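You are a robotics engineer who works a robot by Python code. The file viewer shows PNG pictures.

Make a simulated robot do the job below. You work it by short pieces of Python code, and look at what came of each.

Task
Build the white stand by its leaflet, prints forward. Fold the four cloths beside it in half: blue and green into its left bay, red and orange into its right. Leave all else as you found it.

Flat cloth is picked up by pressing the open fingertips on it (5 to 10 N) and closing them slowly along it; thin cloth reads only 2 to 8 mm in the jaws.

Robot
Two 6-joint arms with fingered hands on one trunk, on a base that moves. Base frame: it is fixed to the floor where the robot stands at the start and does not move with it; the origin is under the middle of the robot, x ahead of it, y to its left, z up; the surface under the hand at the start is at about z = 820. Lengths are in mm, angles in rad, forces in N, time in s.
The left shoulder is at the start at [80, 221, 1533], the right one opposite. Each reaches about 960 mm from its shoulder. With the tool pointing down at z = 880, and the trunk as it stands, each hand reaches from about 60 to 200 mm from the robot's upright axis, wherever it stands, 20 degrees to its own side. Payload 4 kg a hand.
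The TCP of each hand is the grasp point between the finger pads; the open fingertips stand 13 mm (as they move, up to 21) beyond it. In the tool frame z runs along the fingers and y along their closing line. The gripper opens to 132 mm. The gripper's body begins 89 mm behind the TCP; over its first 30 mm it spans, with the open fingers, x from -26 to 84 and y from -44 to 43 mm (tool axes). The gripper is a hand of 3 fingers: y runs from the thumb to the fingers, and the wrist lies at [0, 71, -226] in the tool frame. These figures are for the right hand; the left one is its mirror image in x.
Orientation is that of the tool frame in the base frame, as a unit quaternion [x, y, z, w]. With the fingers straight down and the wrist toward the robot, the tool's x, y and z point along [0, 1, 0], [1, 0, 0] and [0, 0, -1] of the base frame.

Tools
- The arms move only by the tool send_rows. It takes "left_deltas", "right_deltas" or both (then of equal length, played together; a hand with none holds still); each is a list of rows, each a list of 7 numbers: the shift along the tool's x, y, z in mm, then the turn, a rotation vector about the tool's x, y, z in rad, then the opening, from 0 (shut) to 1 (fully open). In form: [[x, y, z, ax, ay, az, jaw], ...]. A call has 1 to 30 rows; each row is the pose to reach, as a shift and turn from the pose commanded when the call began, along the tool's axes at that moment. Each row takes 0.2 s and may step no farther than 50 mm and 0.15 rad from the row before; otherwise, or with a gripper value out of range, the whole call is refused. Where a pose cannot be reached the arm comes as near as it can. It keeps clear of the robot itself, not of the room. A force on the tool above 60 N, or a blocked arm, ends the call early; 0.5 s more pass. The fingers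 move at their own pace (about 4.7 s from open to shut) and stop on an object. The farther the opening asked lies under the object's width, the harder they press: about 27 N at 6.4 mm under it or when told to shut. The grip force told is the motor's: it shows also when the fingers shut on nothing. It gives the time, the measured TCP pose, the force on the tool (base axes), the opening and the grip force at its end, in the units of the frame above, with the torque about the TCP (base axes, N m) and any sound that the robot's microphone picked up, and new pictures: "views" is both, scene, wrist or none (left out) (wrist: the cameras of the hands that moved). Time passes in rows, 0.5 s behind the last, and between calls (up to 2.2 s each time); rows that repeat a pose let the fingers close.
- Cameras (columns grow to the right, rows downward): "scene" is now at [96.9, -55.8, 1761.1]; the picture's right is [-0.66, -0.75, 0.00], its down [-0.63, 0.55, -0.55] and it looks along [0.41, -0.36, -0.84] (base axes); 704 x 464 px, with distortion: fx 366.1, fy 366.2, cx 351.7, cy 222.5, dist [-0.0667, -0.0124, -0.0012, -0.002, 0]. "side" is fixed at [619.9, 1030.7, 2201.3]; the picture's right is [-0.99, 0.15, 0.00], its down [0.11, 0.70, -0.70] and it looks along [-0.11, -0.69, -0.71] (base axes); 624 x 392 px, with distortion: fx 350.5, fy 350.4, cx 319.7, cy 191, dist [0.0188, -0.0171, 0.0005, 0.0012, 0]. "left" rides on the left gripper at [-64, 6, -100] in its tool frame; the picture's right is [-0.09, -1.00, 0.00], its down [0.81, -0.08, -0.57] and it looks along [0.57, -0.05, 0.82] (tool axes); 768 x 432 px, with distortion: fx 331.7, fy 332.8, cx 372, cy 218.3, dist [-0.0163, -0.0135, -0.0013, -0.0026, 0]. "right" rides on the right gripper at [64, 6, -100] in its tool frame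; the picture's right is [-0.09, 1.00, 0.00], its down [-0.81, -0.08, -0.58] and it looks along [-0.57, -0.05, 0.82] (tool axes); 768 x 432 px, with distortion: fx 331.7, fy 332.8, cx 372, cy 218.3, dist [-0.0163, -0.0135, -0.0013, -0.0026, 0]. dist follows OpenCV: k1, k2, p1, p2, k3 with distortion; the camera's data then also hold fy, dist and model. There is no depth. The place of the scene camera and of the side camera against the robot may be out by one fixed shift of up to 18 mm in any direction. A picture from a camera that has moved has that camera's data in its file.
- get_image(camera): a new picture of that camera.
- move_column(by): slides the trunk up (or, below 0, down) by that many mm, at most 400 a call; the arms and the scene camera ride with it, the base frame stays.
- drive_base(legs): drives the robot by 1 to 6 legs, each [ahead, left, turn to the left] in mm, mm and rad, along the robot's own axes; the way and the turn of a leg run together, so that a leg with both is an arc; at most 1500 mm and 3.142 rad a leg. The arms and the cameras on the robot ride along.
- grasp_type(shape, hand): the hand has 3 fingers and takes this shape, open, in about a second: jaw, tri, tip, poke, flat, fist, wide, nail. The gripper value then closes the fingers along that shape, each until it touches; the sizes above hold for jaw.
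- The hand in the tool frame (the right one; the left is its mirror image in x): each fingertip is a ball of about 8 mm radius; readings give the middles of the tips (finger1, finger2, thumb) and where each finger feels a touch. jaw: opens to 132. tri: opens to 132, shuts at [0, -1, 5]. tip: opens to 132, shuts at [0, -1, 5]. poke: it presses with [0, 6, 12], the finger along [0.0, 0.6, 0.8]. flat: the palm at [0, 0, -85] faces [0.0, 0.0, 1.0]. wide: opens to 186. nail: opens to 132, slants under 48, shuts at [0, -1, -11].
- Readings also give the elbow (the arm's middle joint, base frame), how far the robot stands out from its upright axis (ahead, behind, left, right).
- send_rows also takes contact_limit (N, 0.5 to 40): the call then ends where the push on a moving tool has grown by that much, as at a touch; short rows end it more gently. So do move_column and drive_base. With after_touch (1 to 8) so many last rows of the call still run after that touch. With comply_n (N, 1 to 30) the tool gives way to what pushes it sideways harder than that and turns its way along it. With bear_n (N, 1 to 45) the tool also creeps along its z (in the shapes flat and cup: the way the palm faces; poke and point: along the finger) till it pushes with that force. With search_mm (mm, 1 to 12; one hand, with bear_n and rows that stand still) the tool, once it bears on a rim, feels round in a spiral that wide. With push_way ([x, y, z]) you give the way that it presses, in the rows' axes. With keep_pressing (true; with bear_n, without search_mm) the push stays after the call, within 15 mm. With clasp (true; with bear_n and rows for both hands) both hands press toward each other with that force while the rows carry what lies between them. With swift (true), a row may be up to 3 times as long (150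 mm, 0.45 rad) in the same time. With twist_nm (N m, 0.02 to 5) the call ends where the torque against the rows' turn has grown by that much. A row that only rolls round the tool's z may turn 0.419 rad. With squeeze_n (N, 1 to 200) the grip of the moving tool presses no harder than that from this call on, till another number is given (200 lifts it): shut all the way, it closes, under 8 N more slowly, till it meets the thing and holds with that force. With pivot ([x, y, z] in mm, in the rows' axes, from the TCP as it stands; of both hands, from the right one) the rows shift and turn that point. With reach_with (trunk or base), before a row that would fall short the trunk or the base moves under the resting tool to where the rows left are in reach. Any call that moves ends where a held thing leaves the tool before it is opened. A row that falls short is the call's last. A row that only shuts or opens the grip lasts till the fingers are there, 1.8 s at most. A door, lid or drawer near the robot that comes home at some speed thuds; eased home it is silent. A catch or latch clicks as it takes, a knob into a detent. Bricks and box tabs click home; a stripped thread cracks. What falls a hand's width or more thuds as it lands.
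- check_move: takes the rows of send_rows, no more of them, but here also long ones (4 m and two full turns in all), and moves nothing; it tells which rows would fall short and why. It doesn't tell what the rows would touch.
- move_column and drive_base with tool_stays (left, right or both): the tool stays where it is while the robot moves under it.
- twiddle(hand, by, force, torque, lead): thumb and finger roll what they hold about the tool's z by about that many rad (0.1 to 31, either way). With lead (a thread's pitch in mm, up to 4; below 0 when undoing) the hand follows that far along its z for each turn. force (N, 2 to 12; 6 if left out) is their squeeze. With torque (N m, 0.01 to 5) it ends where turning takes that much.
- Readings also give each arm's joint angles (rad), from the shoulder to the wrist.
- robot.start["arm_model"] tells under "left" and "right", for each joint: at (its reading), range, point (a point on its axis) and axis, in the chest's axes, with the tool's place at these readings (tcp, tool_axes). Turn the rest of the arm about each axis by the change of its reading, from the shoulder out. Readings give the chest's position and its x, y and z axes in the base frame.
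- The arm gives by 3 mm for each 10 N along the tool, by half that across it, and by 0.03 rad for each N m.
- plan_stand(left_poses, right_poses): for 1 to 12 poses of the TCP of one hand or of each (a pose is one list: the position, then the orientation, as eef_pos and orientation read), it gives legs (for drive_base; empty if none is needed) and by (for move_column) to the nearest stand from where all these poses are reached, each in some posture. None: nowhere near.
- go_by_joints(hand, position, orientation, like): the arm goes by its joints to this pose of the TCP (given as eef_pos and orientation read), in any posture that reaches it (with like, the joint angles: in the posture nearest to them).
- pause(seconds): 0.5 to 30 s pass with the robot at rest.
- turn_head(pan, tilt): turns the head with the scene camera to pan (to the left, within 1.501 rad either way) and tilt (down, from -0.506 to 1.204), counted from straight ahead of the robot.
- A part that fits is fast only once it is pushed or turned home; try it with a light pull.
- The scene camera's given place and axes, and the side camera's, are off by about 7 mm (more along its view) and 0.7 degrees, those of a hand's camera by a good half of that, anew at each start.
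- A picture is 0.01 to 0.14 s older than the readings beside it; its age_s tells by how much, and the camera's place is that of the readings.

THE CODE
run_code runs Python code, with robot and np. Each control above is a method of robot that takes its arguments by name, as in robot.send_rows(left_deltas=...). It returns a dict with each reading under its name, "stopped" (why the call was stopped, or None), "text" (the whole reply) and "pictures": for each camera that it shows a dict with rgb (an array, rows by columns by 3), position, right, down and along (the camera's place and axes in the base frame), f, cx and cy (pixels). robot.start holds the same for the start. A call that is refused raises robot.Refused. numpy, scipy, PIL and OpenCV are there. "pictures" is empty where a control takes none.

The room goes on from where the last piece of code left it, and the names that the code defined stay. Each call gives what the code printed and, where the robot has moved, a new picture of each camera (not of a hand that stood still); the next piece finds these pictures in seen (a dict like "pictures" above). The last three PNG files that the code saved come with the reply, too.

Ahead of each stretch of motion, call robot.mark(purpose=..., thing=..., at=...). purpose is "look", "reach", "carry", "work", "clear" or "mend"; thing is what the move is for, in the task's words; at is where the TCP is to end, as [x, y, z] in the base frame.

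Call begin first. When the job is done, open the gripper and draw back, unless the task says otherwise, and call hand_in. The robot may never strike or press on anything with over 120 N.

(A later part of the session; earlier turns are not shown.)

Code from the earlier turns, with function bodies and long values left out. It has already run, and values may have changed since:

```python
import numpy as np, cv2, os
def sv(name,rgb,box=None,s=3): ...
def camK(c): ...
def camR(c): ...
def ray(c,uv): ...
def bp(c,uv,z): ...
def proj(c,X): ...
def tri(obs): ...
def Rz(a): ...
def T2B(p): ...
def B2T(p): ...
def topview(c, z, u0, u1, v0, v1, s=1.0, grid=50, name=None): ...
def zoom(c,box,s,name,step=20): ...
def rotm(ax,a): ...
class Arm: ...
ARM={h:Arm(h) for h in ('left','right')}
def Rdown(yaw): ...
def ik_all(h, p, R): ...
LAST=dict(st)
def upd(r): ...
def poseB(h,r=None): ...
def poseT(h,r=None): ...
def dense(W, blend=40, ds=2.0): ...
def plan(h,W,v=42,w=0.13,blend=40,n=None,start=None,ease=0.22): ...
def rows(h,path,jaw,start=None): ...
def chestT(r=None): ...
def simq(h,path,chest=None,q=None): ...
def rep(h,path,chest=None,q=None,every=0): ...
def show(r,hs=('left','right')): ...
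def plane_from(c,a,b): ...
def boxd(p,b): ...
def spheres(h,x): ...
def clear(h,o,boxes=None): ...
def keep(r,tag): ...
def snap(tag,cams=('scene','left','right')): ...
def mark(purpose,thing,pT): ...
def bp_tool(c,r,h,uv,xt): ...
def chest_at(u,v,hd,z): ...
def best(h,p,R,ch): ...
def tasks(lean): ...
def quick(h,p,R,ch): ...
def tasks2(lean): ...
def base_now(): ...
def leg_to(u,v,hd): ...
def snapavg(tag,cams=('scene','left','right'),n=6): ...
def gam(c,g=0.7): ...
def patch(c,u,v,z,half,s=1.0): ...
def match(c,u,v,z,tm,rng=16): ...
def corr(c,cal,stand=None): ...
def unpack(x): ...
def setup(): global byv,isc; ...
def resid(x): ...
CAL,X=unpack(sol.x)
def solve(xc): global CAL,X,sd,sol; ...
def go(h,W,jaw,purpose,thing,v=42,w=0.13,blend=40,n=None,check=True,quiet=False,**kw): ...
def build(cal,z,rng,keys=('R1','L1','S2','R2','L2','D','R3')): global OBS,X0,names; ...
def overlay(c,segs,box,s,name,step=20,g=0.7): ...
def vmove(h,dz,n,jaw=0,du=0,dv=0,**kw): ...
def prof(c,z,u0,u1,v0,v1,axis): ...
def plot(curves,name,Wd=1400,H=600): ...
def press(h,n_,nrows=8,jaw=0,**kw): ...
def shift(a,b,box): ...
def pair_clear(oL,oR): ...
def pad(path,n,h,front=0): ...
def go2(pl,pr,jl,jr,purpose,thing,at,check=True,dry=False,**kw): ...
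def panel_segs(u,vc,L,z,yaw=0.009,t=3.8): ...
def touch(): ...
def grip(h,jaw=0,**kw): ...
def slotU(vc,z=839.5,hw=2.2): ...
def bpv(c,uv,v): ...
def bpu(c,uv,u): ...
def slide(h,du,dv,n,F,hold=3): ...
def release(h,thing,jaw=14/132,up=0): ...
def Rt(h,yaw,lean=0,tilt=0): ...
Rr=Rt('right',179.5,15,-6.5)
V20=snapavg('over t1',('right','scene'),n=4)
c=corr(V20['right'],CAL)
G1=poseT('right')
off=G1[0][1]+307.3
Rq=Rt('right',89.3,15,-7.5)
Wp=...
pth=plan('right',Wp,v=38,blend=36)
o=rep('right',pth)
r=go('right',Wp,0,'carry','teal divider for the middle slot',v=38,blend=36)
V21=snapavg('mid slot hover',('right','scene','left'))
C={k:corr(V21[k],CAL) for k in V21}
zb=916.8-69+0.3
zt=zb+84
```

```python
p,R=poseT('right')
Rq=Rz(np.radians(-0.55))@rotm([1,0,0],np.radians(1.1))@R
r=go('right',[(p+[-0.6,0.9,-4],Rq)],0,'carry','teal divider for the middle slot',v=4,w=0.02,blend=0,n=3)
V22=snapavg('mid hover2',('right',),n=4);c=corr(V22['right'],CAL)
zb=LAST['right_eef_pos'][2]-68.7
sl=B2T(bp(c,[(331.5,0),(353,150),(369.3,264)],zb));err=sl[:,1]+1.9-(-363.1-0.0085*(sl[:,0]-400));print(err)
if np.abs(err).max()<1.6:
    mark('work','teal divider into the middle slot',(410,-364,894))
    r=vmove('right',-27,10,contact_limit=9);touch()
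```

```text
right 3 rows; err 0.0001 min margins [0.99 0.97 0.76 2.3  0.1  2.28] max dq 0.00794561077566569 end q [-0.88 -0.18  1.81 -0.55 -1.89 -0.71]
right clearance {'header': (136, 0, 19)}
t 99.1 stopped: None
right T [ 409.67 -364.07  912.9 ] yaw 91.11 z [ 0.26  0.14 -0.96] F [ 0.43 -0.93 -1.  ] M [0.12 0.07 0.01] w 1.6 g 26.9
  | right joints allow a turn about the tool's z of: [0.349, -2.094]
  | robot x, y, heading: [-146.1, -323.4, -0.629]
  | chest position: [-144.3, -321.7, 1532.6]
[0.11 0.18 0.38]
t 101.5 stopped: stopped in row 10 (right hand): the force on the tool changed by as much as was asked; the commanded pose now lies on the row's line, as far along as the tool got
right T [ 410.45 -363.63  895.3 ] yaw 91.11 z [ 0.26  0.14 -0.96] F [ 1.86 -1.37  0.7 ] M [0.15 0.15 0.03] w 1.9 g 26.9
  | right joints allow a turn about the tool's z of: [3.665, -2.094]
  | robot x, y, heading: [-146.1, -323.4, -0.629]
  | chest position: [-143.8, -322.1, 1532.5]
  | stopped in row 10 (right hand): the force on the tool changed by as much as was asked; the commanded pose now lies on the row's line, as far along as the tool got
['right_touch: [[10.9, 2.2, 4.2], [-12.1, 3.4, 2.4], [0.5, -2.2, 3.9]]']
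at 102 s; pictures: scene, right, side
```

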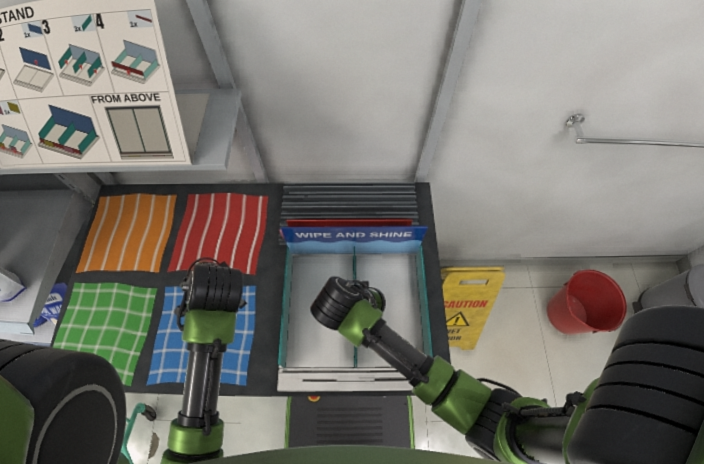

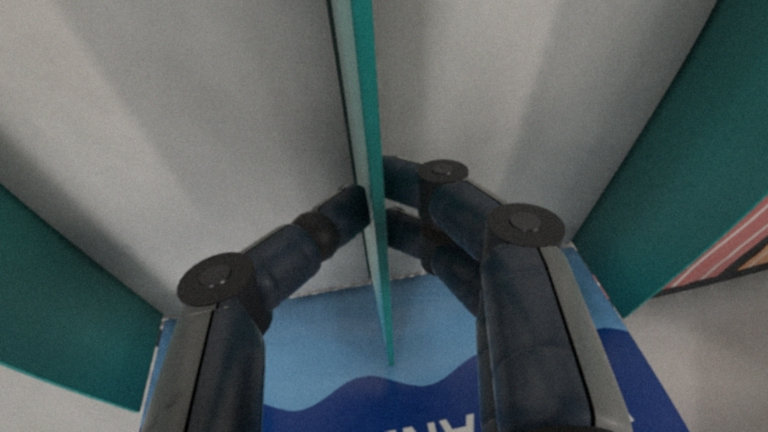

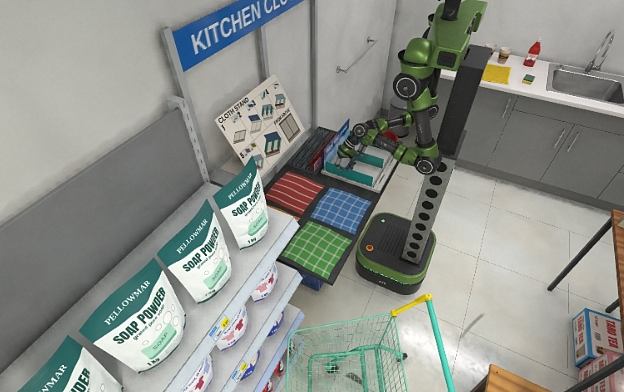

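```python
mark('work','press the middle divider home',(410,-363.6,894))
r=press('right',14,5)
assert LAST['right_eef_pos'][2]>892
r=release('right','middle divider',jaw=15/132)
Rr=Rt('right',179.5,0,-7)
p,R=poseT('right')
r=go('right',[(p+[0,0,38],Rz(np.radians(3))@R),((430,-375,1000),Rt('right',135,10,-7)),((510,-385,1040),Rt('right',170,3,-7)),((630,-387,1040),Rr),((650,-387.2,990),Rr),((648,-387.2,896),Rr)],15/132,'reach','red lip of the stand',v=40,blend=36)
V23=snapavg('over lip',('right','scene'),n=4)
c=corr(V23['right'],CAL)
overlay(c,panel_segs(647.8,-352.2,349,875.5),(250,0,500,432),3,'a.png')
zoom(V23['scene'],(265,200,445,400),6,'c.png',10)
```

```text
t 102.7 stopped: None
right T [ 410.45 -363.63  894.7 ] yaw 91.04 z [ 0.26  0.14 -0.95] F [ 1.92 -1.45 12.  ] M [0.12 0.15 0.01] w 1.9 g 27.2
  | right joints allow a turn about the tool's z of: [3.665, -2.094]
  | robot x, y, heading: [-146.1, -323.4, -0.629]
  | chest position: [-145.2, -321.2, 1532.7]
t 104.8 stopped: None
right T [ 409.89 -364.04  894.5 ] yaw 91.12 z [ 0.26  0.14 -0.95] F [ 0.71 -0.97  0.3 ] M [0.15 0.12 0.02] w 16.2 g 0.1
  | right joints allow a turn about the tool's z of: [3.665, -2.094]
  | robot x, y, heading: [-146.1, -323.4, -0.629]
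  | chest position: [-144.4, -321.7, 1532.6]
[]
right 23 rows; err 0.0001 min margins [0.99 0.93 0.47 2.24 0.11 0.24] max dq 0.17178578479481388 end q [-0.38  0.31  1.2  -0.25 -0.98 -2.68]
right clearance {'wall': (131, 18, 15), 'header': (36, 22, 17)}
t 110.0 stopped: None
right T [ 648.28 -388.06  895.3 ] yaw 179.33 z [-0.12  0.01 -0.99] F [0.3 0.1 0.4] M [-0.01  0.06  0.01] w 16.2 g 0.0
  | right joints allow a turn about the tool's z of: [1.745, -0.175]
  | robot x, y, heading: [-146.1, -323.4, -0.629]
  | chest position: [-143.3, -322.3, 1532.6]
at 110 s; pictures: scene, right, side, a.png, c.png
```

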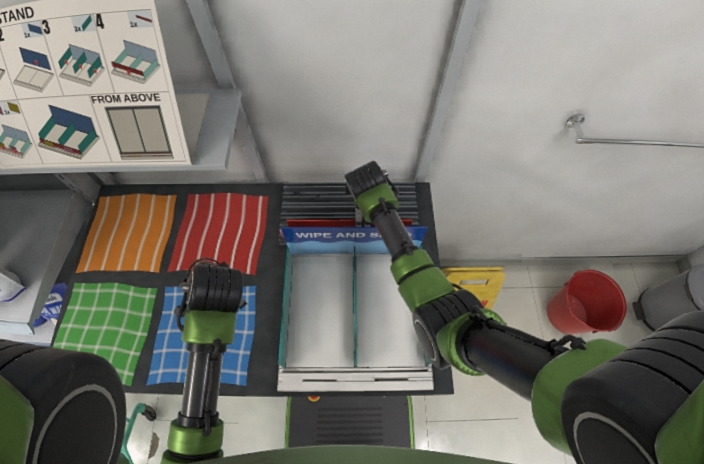

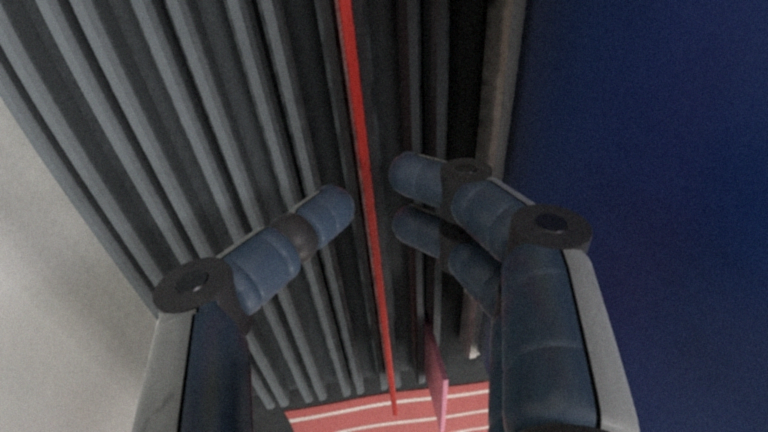

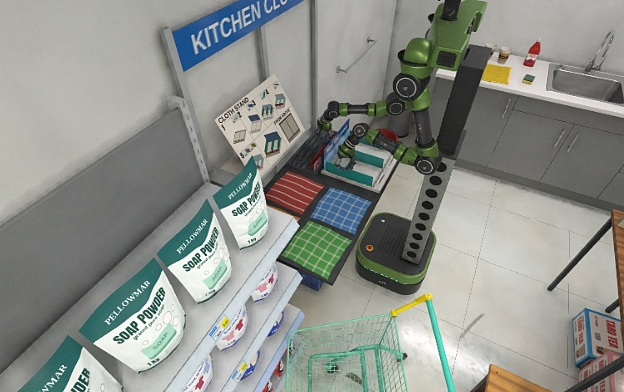

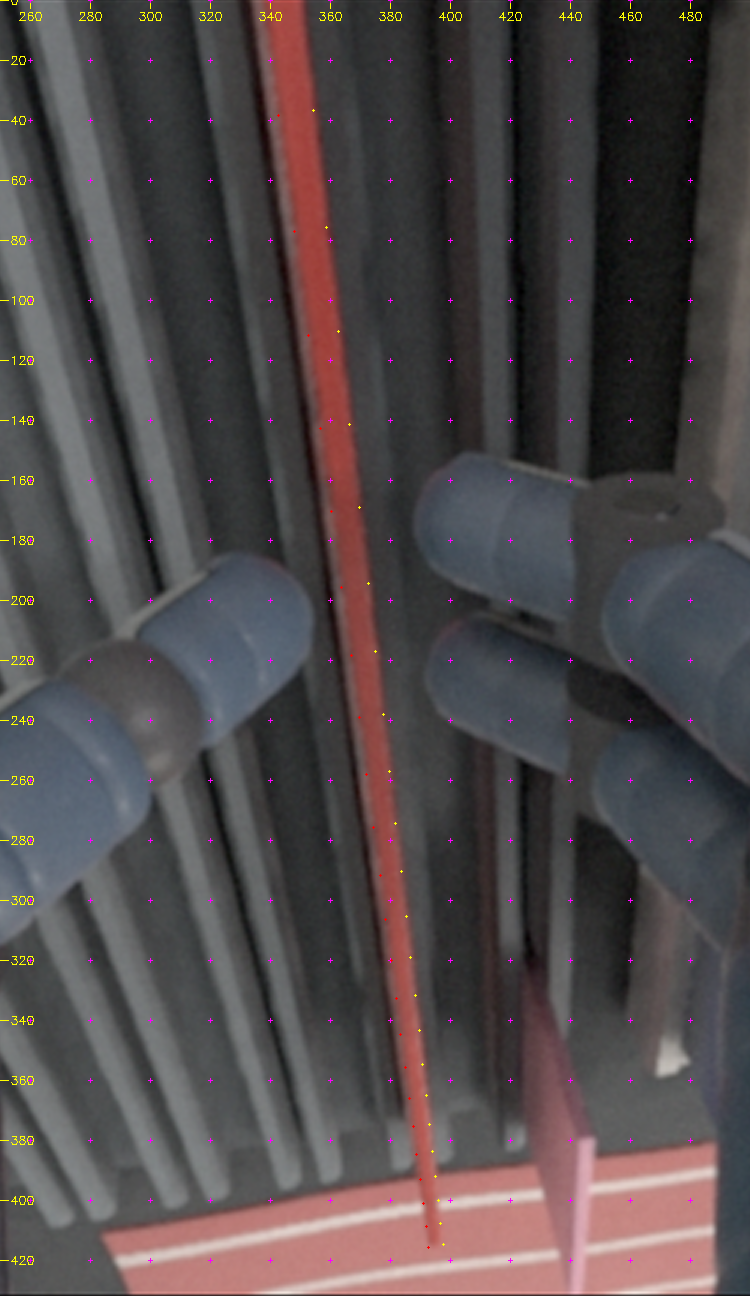

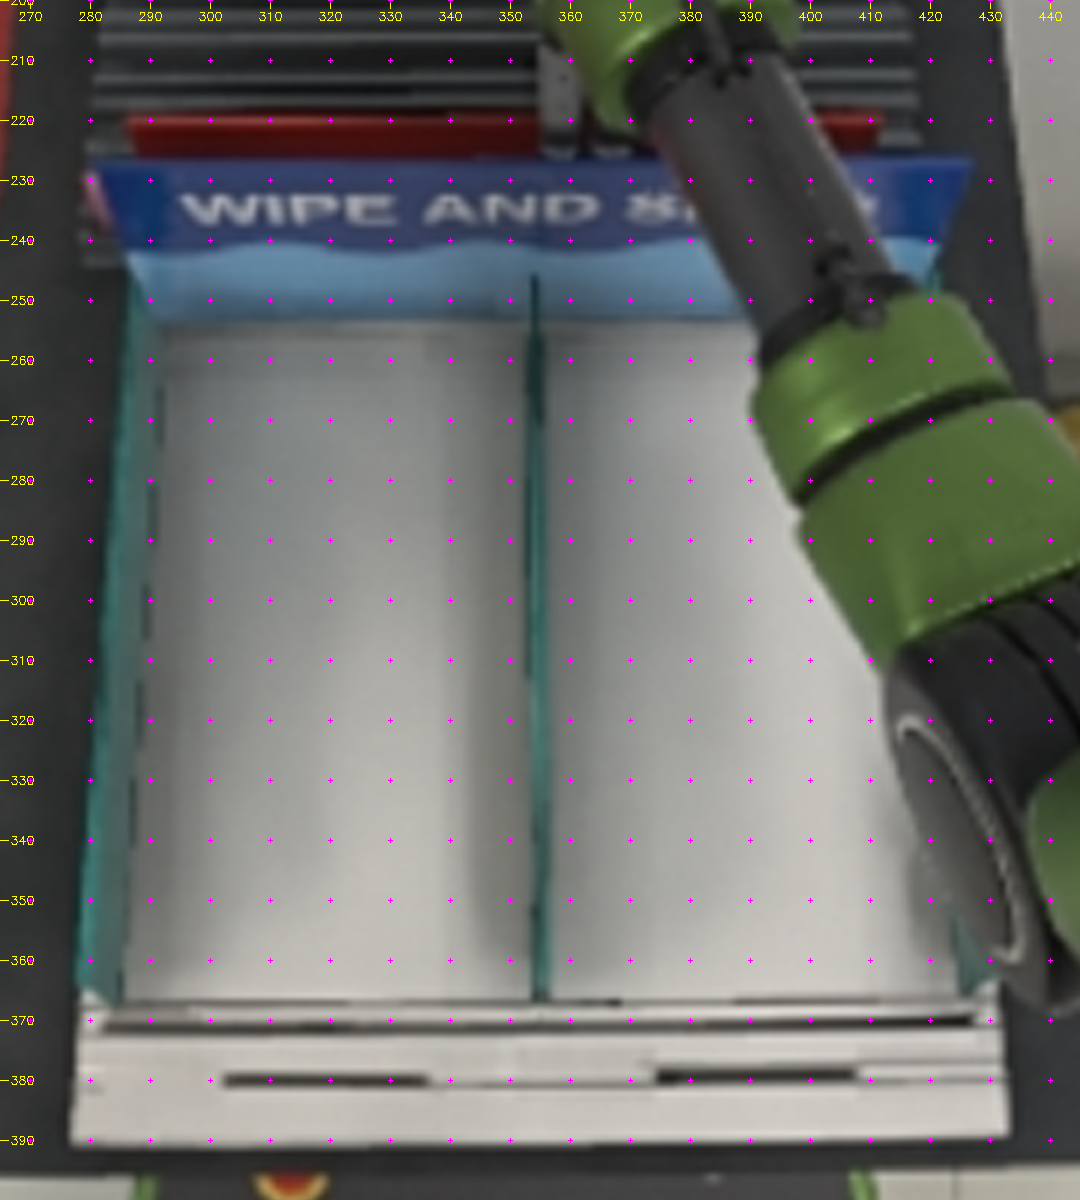

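```python
r=go('right',[((647.9,-387.2,866),Rr)],15/132,'reach','red lip of the stand',v=12,blend=0,contact_limit=6);touch()
assert not r['stopped']
grip('right');GL=poseT('right');print(LAST['right_fingertips'])
assert any('right_touch' in l for l in LAST['text'].split('\n'))
offv=GL[0][1]+352.4
Rq=Rt('right',179.45,0,-7.5)
vt=-361.9+offv;ut=257.6+0.0085*offv+0.8
Wp=[((GL[0][0],GL[0][1],910),Rr),((647,-388,1060),Rr),((520,-392,1060),Rq),((255,vt,975),Rq),((254,vt,925),Rq),((ut,vt,900),Rq),((ut,vt,886),Rq)]
pth=plan('right',Wp,v=40,blend=30);o=rep('right',pth);print(pair_clear(simq('left',[poseT('left')])*len(o),o))
print(np.array([p for p,R in pth])[:,[0,2]].round().tolist())
r=go('right',Wp,0,'carry','red lip of the stand',v=40,blend=30)
V24=snapavg('lip hover',('right','scene','left'));C={k:corr(V24[k],CAL) for k in V24};touch()
def slotV(uc,v0,v1,z=839,hw=2.2):
    f=lambda v,du:(uc+du+0.0085*(v+364),v,z)
    return [(f(v0,-hw),f(v1,-hw),(255,255,0)),(f(v0,hw),f(v1,hw),(255,0,0)),(f(v0,-hw),f(v0,hw),(0,255,0)),(f(v1,-hw),f(v1,hw),(0,255,0))]
overlay(C['right'],slotV(257.6,-538,-185.7),(320,0,430,432),3.2,'a.png',10)
overlay(C['left'],slotV(257.6,-538,-185.7),(0,0,180,260),5,'b.png',10)
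zoom(V24['scene'],(265,345,445,400),8,'c.png',10)
```

```text
right 4 rows; err 0.0000 min margins [1.49 1.46 1.05 2.6  1.04 0.33] max dq 0.03887459478083177 end q [-0.38  0.33  1.08 -0.27 -0.89 -2.64]
right clearance {'wall': (132, 0, 15), 'header': (36, 3, 17)}
t 111.6 stopped: None
right T [ 647.64 -386.67  866.1 ] yaw 179.33 z [-0.12  0.01 -0.99] F [ 0.01 -0.36  0.3 ] M [0.04 0.04 0.04] w 16.2 g 0.0
  | right joints allow a turn about the tool's z of: [1.396, -0.175]
  | robot x, y, heading: [-146.1, -323.4, -0.629]
  | chest position: [-143.1, -322.3, 1532.6]
[]
t 113.2 stopped: None
right T [ 647.56 -386.72  866.  ] yaw 179.34 z [-0.12  0.01 -0.99] F [ 0.24 -0.32  0.5 ] M [0.11 0.08 0.03] w 1.9 g 27.1
  | right joints allow a turn about the tool's z of: [1.396, -0.175]
  | robot x, y, heading: [-146.1, -323.4, -0.629]
  | chest position: [-143.2, -322.3, 1532.6]
['right_touch: [[11.1, 1.7, 3.3], [-11.4, 1.8, 4.2], [0.1, -1.4, 2.2]]']
[[12.1, 6.8, 3.6], [-11.9, 7.0, 5.5], [-0.2, -8.4, 3.0]]
right 22 rows; err 0.0001 min margins [0.65 0.61 0.29 2.31 0.45 0.22] max dq 0.1707753033668986 end q [-1.2  -0.52  2.   -0.55 -1.3  -1.83]
145.5385841460565
[[648.0, 870.0], [648.0, 882.0], [648.0, 903.0], [647.0, 931.0], [647.0, 968.0], [647.0, 1008.0], [647.0, 1047.0], [615.0, 1060.0], [575.0, 1060.0], [535.0, 1060.0], [497.0, 1053.0], [459.0, 1040.0], [421.0, 1028.0], [384.0, 1016.0], [346.0, 1004.0], [308.0, 992.0], [271.0, 980.0], [255.0, 951.0], [255.0, 923.0], [257.0, 902.0], [258.0, 890.0], [258.0, 886.0]]
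right 22 rows; err 0.0001 min margins [0.65 0.61 0.29 2.31 0.45 0.22] max dq 0.1707753033668986 end q [-1.2  -0.52  2.   -0.55 -1.3  -1.83]
right clearance {'wall': (133, 0, 15), 'header': (35, 2, 17)}
t 118.7 stopped: None
right T [ 258.35 -398.55  885.6 ] yaw 179.81 z [-0.13 -0.   -0.99] F [-0.02 -0.14 -0.4 ] M [0.01 0.03 0.06] w 1.9 g 26.5
  | right joints allow a turn about the tool's z of: [1.047, -0.698]
  | robot x, y, heading: [-146.1, -323.4, -0.629]
  | chest position: [-145.1, -321.9, 1532.6]
['right_touch: [[11.9, 1.7, 3.8], [-11.9, 0.8, 4.2], [0.4, -2.8, 2.3]]']
at 119 s; pictures: scene, right, side, a.png, b.png, c.png
```

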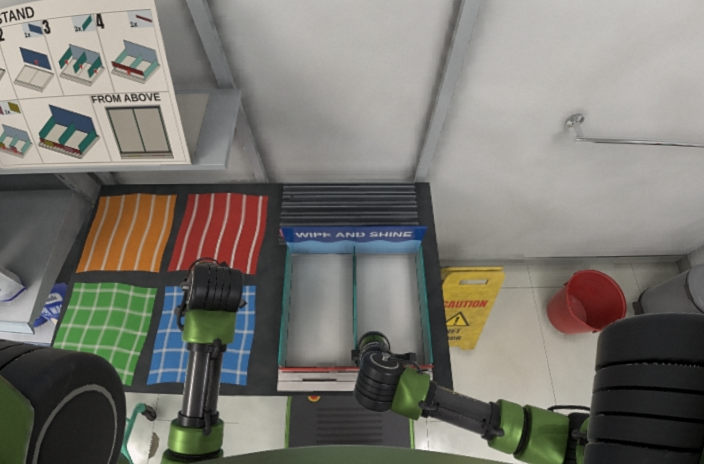

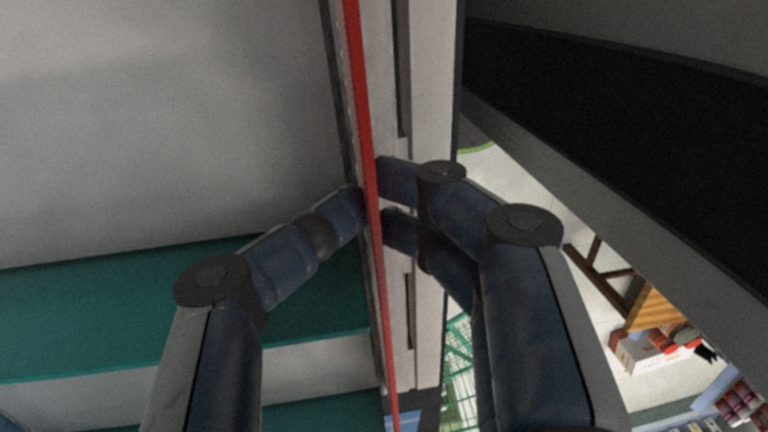

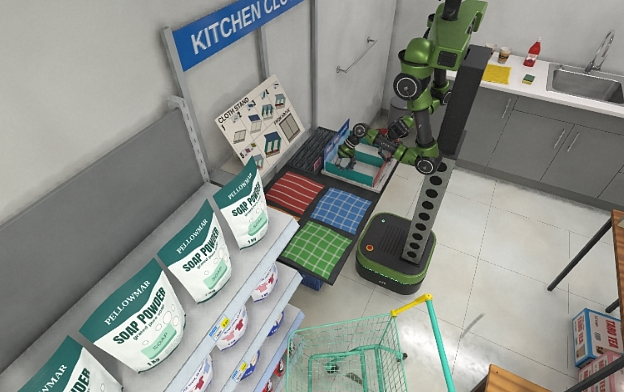

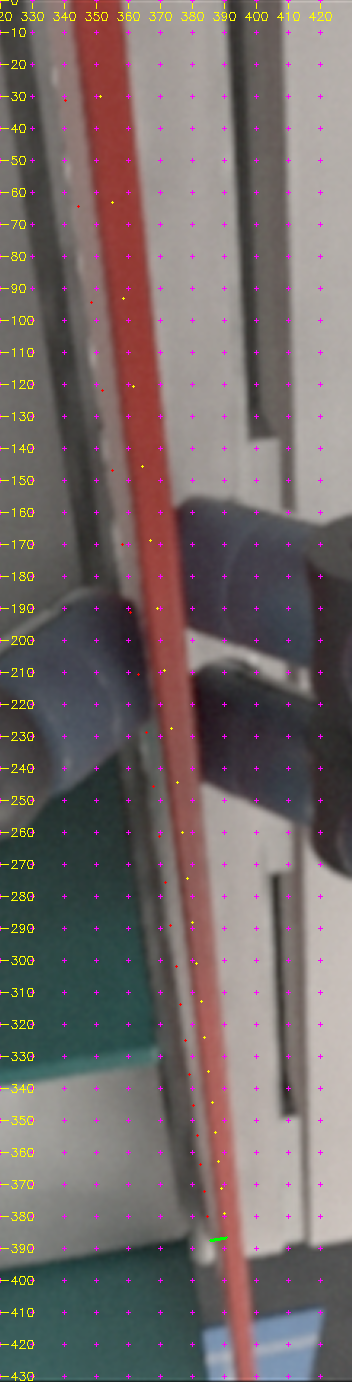

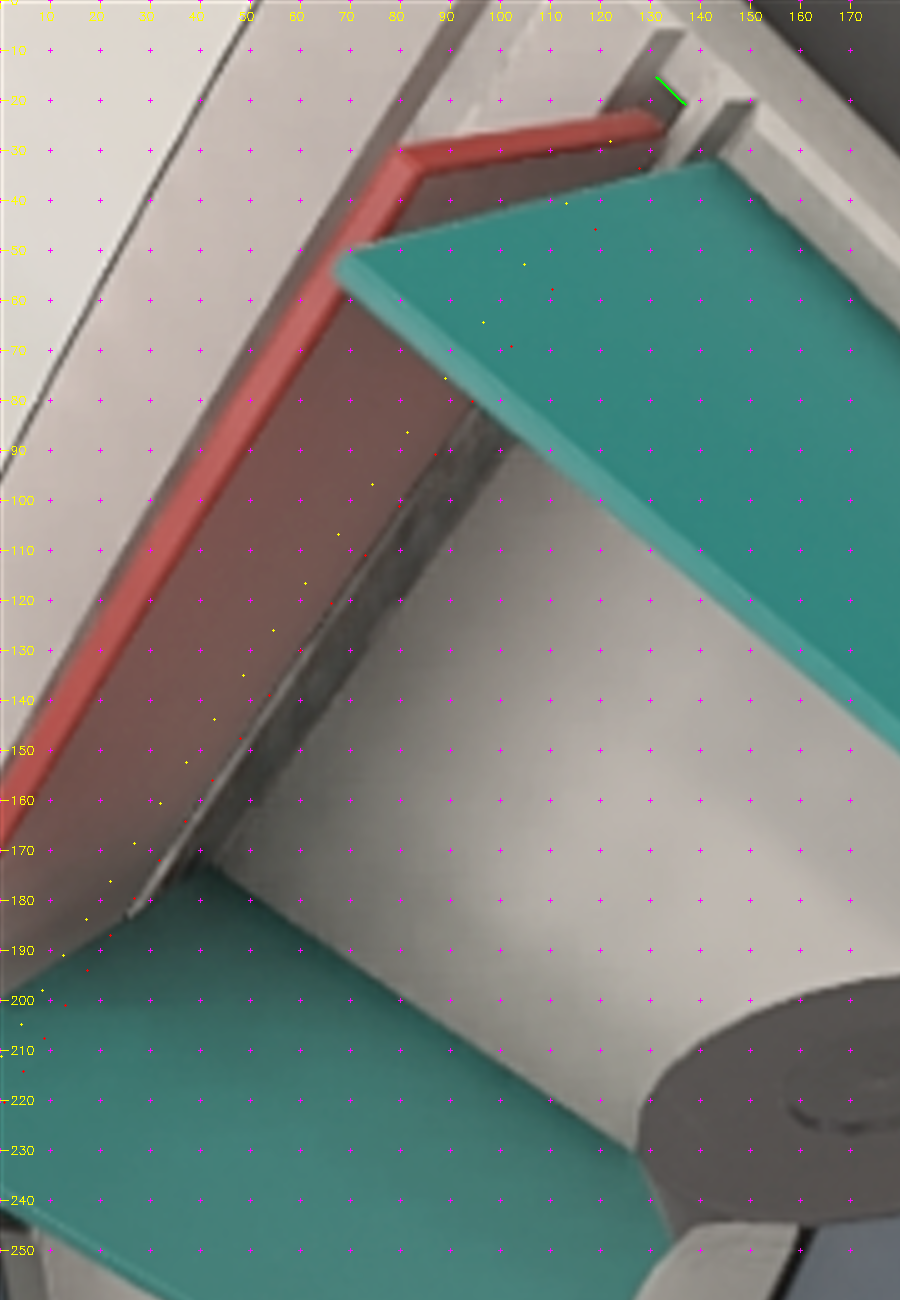

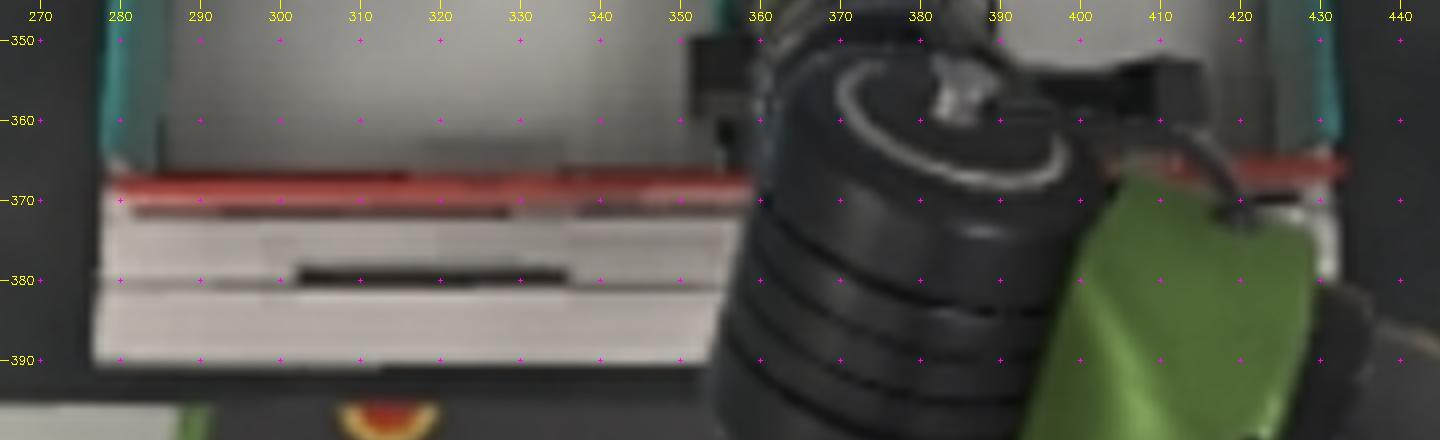

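```python
zb=885.6-39;zt=zb+48.5
print('L bottom end',B2T(bp(C['left'],[(127.5,21.8),(133.3,25.5)],zb)),'top end',B2T(bp(C['left'],[(78.7,29.5),(84,34.7)],zt)))
print('L bottom back edge',B2T(bp(C['left'],[(94,81),(26,182)],zb)),'L top',B2T(bp(C['left'],[(0,155),(0,169)],zt)))
print('L slot end',B2T(bp(C['left'],[(131,15.5),(137.3,21)],839)))
print('R top',B2T(bp(C['right'],[(342,0),(357.3,0),(394,431),(399.5,431)],zt)))
print('R sliver',B2T(bp(C['right'],[(335.5,0),(354,150),(378.5,330)],zb)))
print('R tag slots',B2T(bp(C['right'],[(390.5,0),(401,0),(397.7,137),(407.3,136.5),(404.5,273),(411,272.5),(408,349),(413,348.5)],839)))
```

```text
L bottom end [[ 259.89 -187.12  846.6 ]
 [ 263.61 -186.15  846.6 ]] top end [[ 260.43 -184.84  895.1 ]
 [ 263.66 -185.08  895.1 ]]
L bottom back edge [[ 263.33 -241.51  846.6 ]
 [ 262.65 -373.6   846.6 ]] L top [[ 257.8  -303.41  895.1 ]
 [ 261.66 -315.39  895.1 ]]
L slot end [[ 256.88 -185.91  839.  ]
 [ 261.48 -185.62  839.  ]]
R top [[ 259.2  -464.31  895.1 ]
 [ 255.59 -463.95  895.1 ]
 [ 260.67 -237.07  895.1 ]
 [ 257.21 -235.65  895.1 ]]
R sliver [[ 259.4  -463.67  846.6 ]
 [ 260.34 -406.16  846.6 ]
 [ 260.7  -275.26  846.6 ]]
R tag slots [[ 238.23 -461.44  839.  ]
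 [ 234.14 -461.05  839.  ]
 [ 238.71 -406.35  839.  ]
 [ 234.07 -405.93  839.  ]
 [ 239.37 -317.05  839.  ]
 [ 235.21 -316.57  839.  ]
 [ 240.04 -235.96  839.  ]
 [ 236.12 -235.48  839.  ]]
at 119 s; pictures: none, as the robot has not moved
```

```python
p,R=poseT('right')
Rq=Rz(np.radians(-0.1))@rotm([1,0,0],np.radians(0.5))@R
r=go('right',[(p+[-2.0,1.5,-1.5],Rq)],0,'carry','red lip of the stand',v=4,w=0.02,blend=0,n=3)
V25=snapavg('lip hover2',('left',),n=3);c=corr(V25['left'],CAL)
overlay(c,slotV(257.6,-538,-185.7),(60,0,160,100),8,'a.png',10)
mark('work','red lip into the front slot',(256.4,-397,864))
r=vmove('right',-27,10,contact_limit=9);touch()
V25=snapavg('lip in',('left',),n=3);c=corr(V25['left'],CAL)
overlay(c,slotV(257.6,-538,-185.7),(0,0,180,260),5,'b.png',10)
```

```text
right 3 rows; err 0.0001 min margins [0.67 0.63 0.57 2.31 0.72 1.16] max dq 0.007183437120724001 end q [-1.2  -0.52  1.99 -0.55 -1.29 -1.83]
right clearance {}
t 119.9 stopped: None
right T [ 256.61 -396.49  884.1 ] yaw 179.49 z [-0.13  0.01 -0.99] F [ 0.28 -0.04 -0.3 ] M [-0.    0.09  0.03] w 2.2 g 27.1
  | right joints allow a turn about the tool's z of: [1.047, -0.698]
  | robot x, y, heading: [-146.1, -323.4, -0.629]
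  | chest position: [-145.0, -321.9, 1532.6]
t 122.5 stopped: stopped in row 10 (right hand): the force on the tool changed by as much as was asked; the commanded pose now lies on the row's line, as far along as the tool got
right T [ 256.98 -396.83  864.7 ] yaw 179.60 z [-0.13  0.01 -0.99] F [-0.41 -0.79  2.2 ] M [0.03 0.12 0.08] w 2.2 g 26.9
  | right joints allow a turn about the tool's z of: [1.222, -0.698]
  | robot x, y, heading: [-146.1, -323.4, -0.629]
  | chest position: [-145.3, -321.8, 1532.5]
  | stopped in row 10 (right hand): the force on the tool changed by as much as was asked; the commanded pose now lies on the row's line, as far along as the tool got
['right_touch: [[12.0, 0.8, 4.1], [-11.5, 1.1, 3.4], [-0.1, -2.9, 3.1]]']
at 122 s; pictures: scene, right, side, a.png, b.png
```

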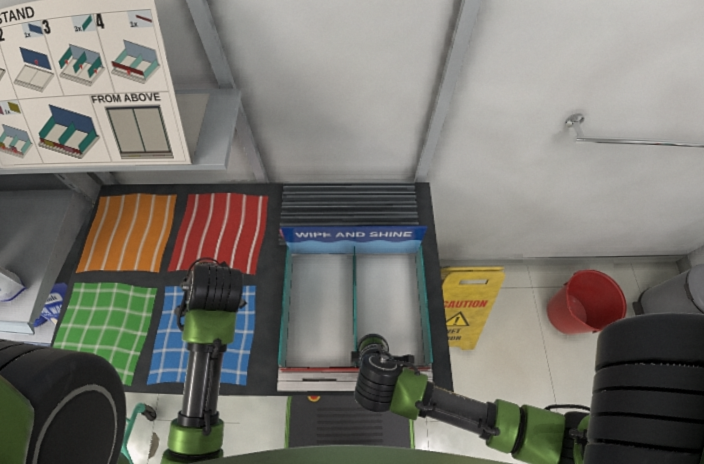

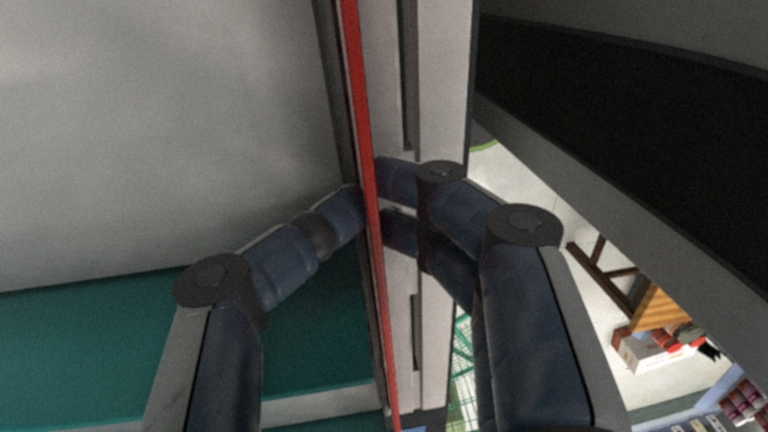

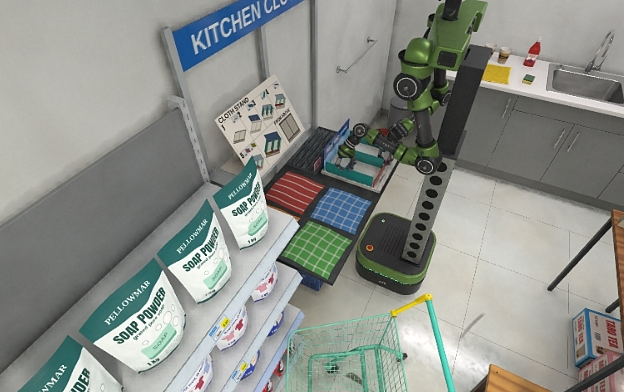

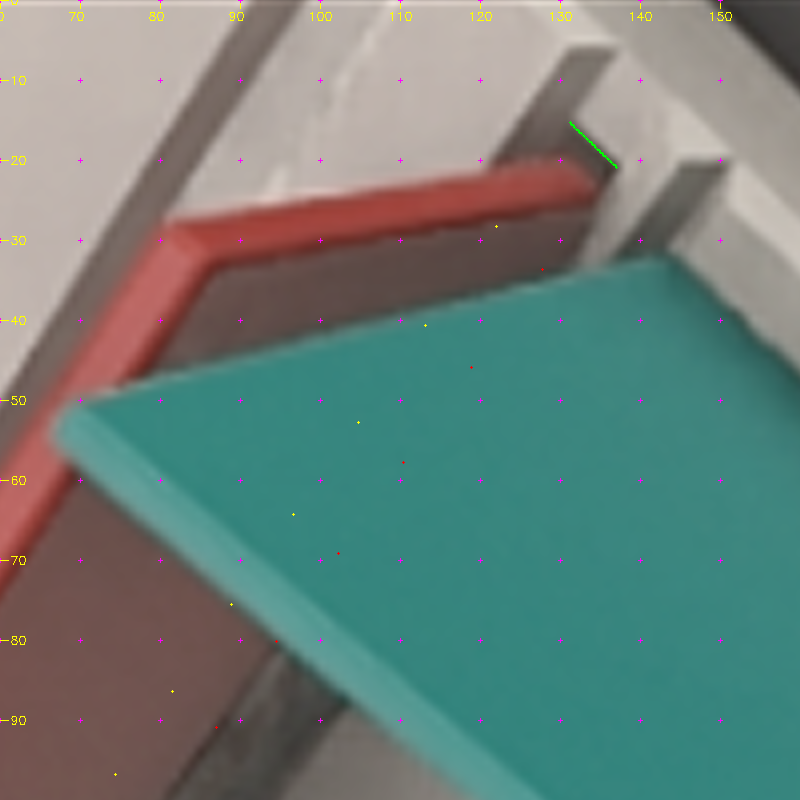

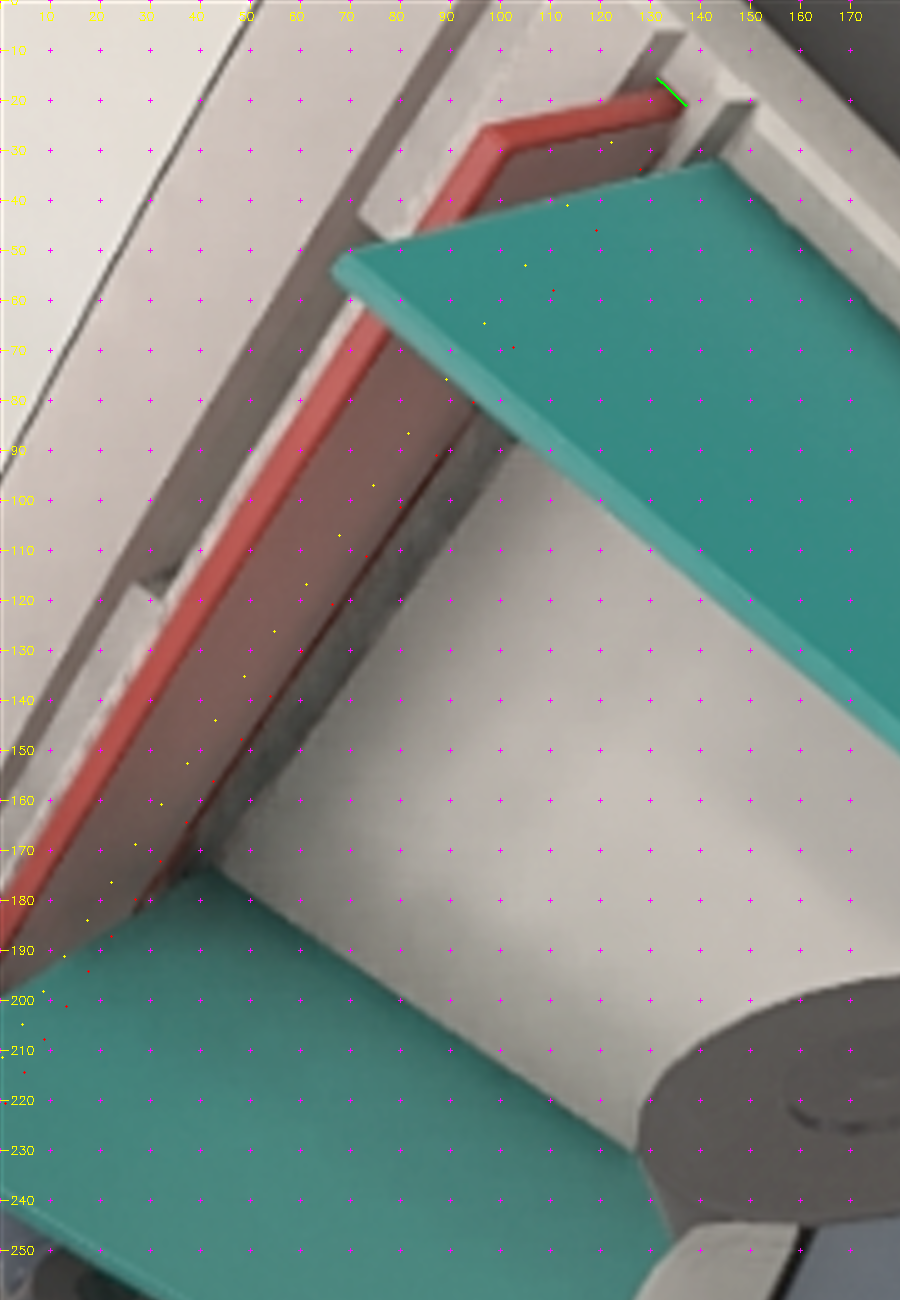

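```python
mark('work','press the red lip home',(257,-397,864))
r=press('right',14,5)
assert LAST['right_eef_pos'][2]>862
r=release('right','red lip',jaw=15/132)
ch=chestT()
for h in ('right','left'):
  for L in (0,10,20):
    out=[]
    for p,tl in (((613,-501,880),-16),((615,-202,880),-16),((625,-501,1075),-8),((625,-202,1075),-8),((238,-275.7,890),-8),((238,-448,890),-8),((238,-275.7,980),-8),((238,-448,980),-8)):
        m,q=quick(h,p,Rt(h,179.5,L,tl),ch);out.append('%.2f(%s)'%(m,ARM[h].margin(q).argmin() if q is not None else None))
    print(h,L,out)
```

```text
t 123.7 stopped: None
right T [ 257.02 -396.55  864.  ] yaw 179.59 z [-0.12  0.01 -0.99] F [-1.14 -2.68 13.1 ] M [0.05 0.02 0.09] w 2.4 g 27.3
  | right joints allow a turn about the tool's z of: [1.222, -0.698]
  | robot x, y, heading: [-146.1, -323.4, -0.629]
  | chest position: [-146.1, -321.6, 1532.7]
t 125.8 stopped: None
right T [ 256.94 -396.61  864.4 ] yaw 179.49 z [-0.13  0.01 -0.99] F [ 0.34 -0.13  0.2 ] M [ 0.01  0.03 -0.01] w 15.4 g 0.0
  | right joints allow a turn about the tool's z of: [1.222, -0.698]
  | robot x, y, heading: [-146.1, -323.4, -0.629]
  | chest position: [-145.1, -321.9, 1532.6]
[]
right 0 ['0.03(5)', '-0.50(None)', '-0.00(5)', '0.53(5)', '0.47(0)', '0.48(1)', '0.29(4)', '0.21(2)']
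right 10 ['-0.08(5)', '0.27(5)', '0.00(5)', '0.54(5)', '0.49(0)', '0.39(1)', '0.43(2)', '0.18(2)']
right 20 ['-0.07(5)', '0.39(5)', '-0.00(5)', '0.55(5)', '0.52(0)', '0.33(1)', '0.38(2)', '0.19(2)']
left 0 ['-0.51(None)', '0.04(5)', '0.53(5)', '0.00(5)', '0.52(2)', '0.45(0)', '0.24(2)', '0.29(4)']
left 10 ['0.22(2)', '-0.08(5)', '0.54(5)', '0.01(5)', '0.46(1)', '0.47(0)', '0.21(2)', '0.46(4)']
left 20 ['0.35(5)', '-0.08(5)', '0.55(5)', '0.00(5)', '0.38(1)', '0.50(0)', '0.21(2)', '0.44(2)']
at 126 s; pictures: scene, right, side
```

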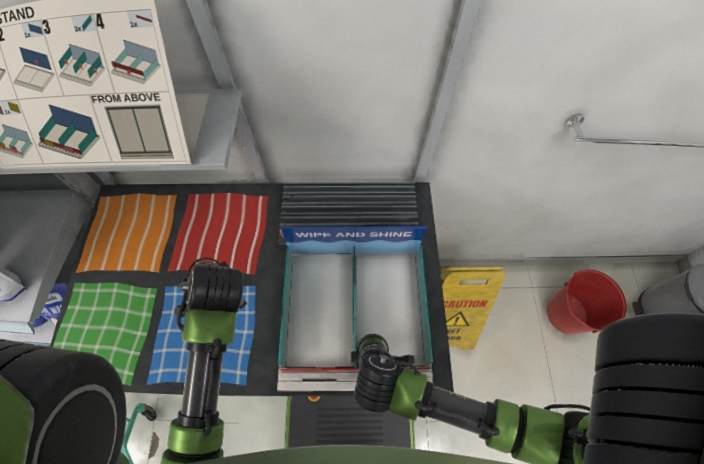

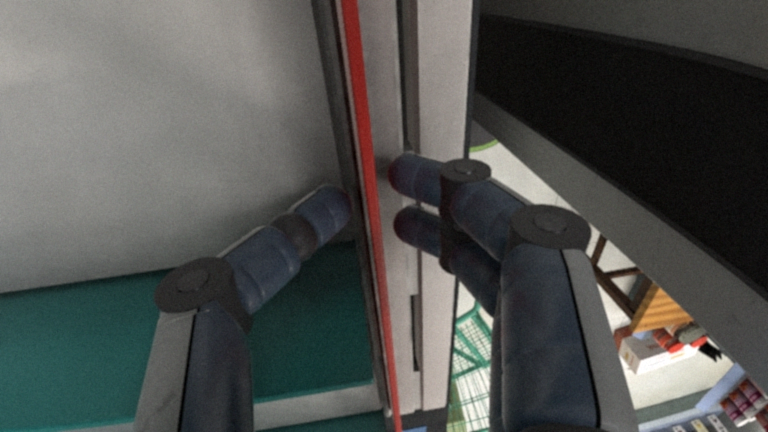

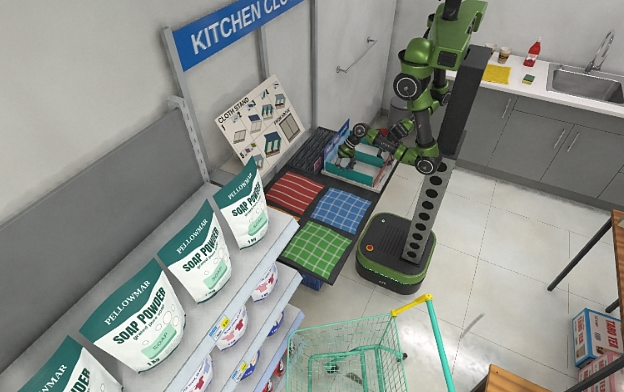

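```python
Rr=Rt('right',179.5,12,-18)
p,R=poseT('right')
r=go('right',[(p+[0,0,75],R),((480,-290,1040),Rt('right',179,8,-10)),((625,-205,1045),Rt('right',179.5,12,-16)),((628,-202.3,985),Rr),((618,-202.3,910),Rr)],14/132,'reach','pink price tag',v=42,blend=36)
V26=snapavg('over pink',('right',),n=5)
c=corr(V26['right'],CAL)
overlay(c,panel_segs(614,-202.3,80,888)+panel_segs(566.4,-200,25,994),(250,0,620,432),3,'a.png')
```

```text
right 20 rows; err 0.0001 min margins [0.67 0.62 0.4  2.31 0.5  0.5 ] max dq 0.1990311022550313 end q [-0.59  0.58  0.81 -0.06 -0.96 -2.48]
right clearance {'leafshelf': (76, 14, 15), 'leaf1': (142, 14, 15), 'wall': (133, 15, 15), 'header': (20, 19, 17)}
t 130.9 stopped: None
right T [ 617.82 -201.08  908.9 ] yaw -176.69 z [-0.31  0.2  -0.93] F [ 0.84 -0.13  0.4 ] M [-0.    0.17  0.05] w 15.4 g 0.0
  | right joints allow a turn about the tool's z of: [0.698, -0.349]
  | robot x, y, heading: [-146.1, -323.4, -0.629]
  | chest position: [-142.6, -321.9, 1532.6]
at 131 s; pictures: scene, right, side, a.png
```

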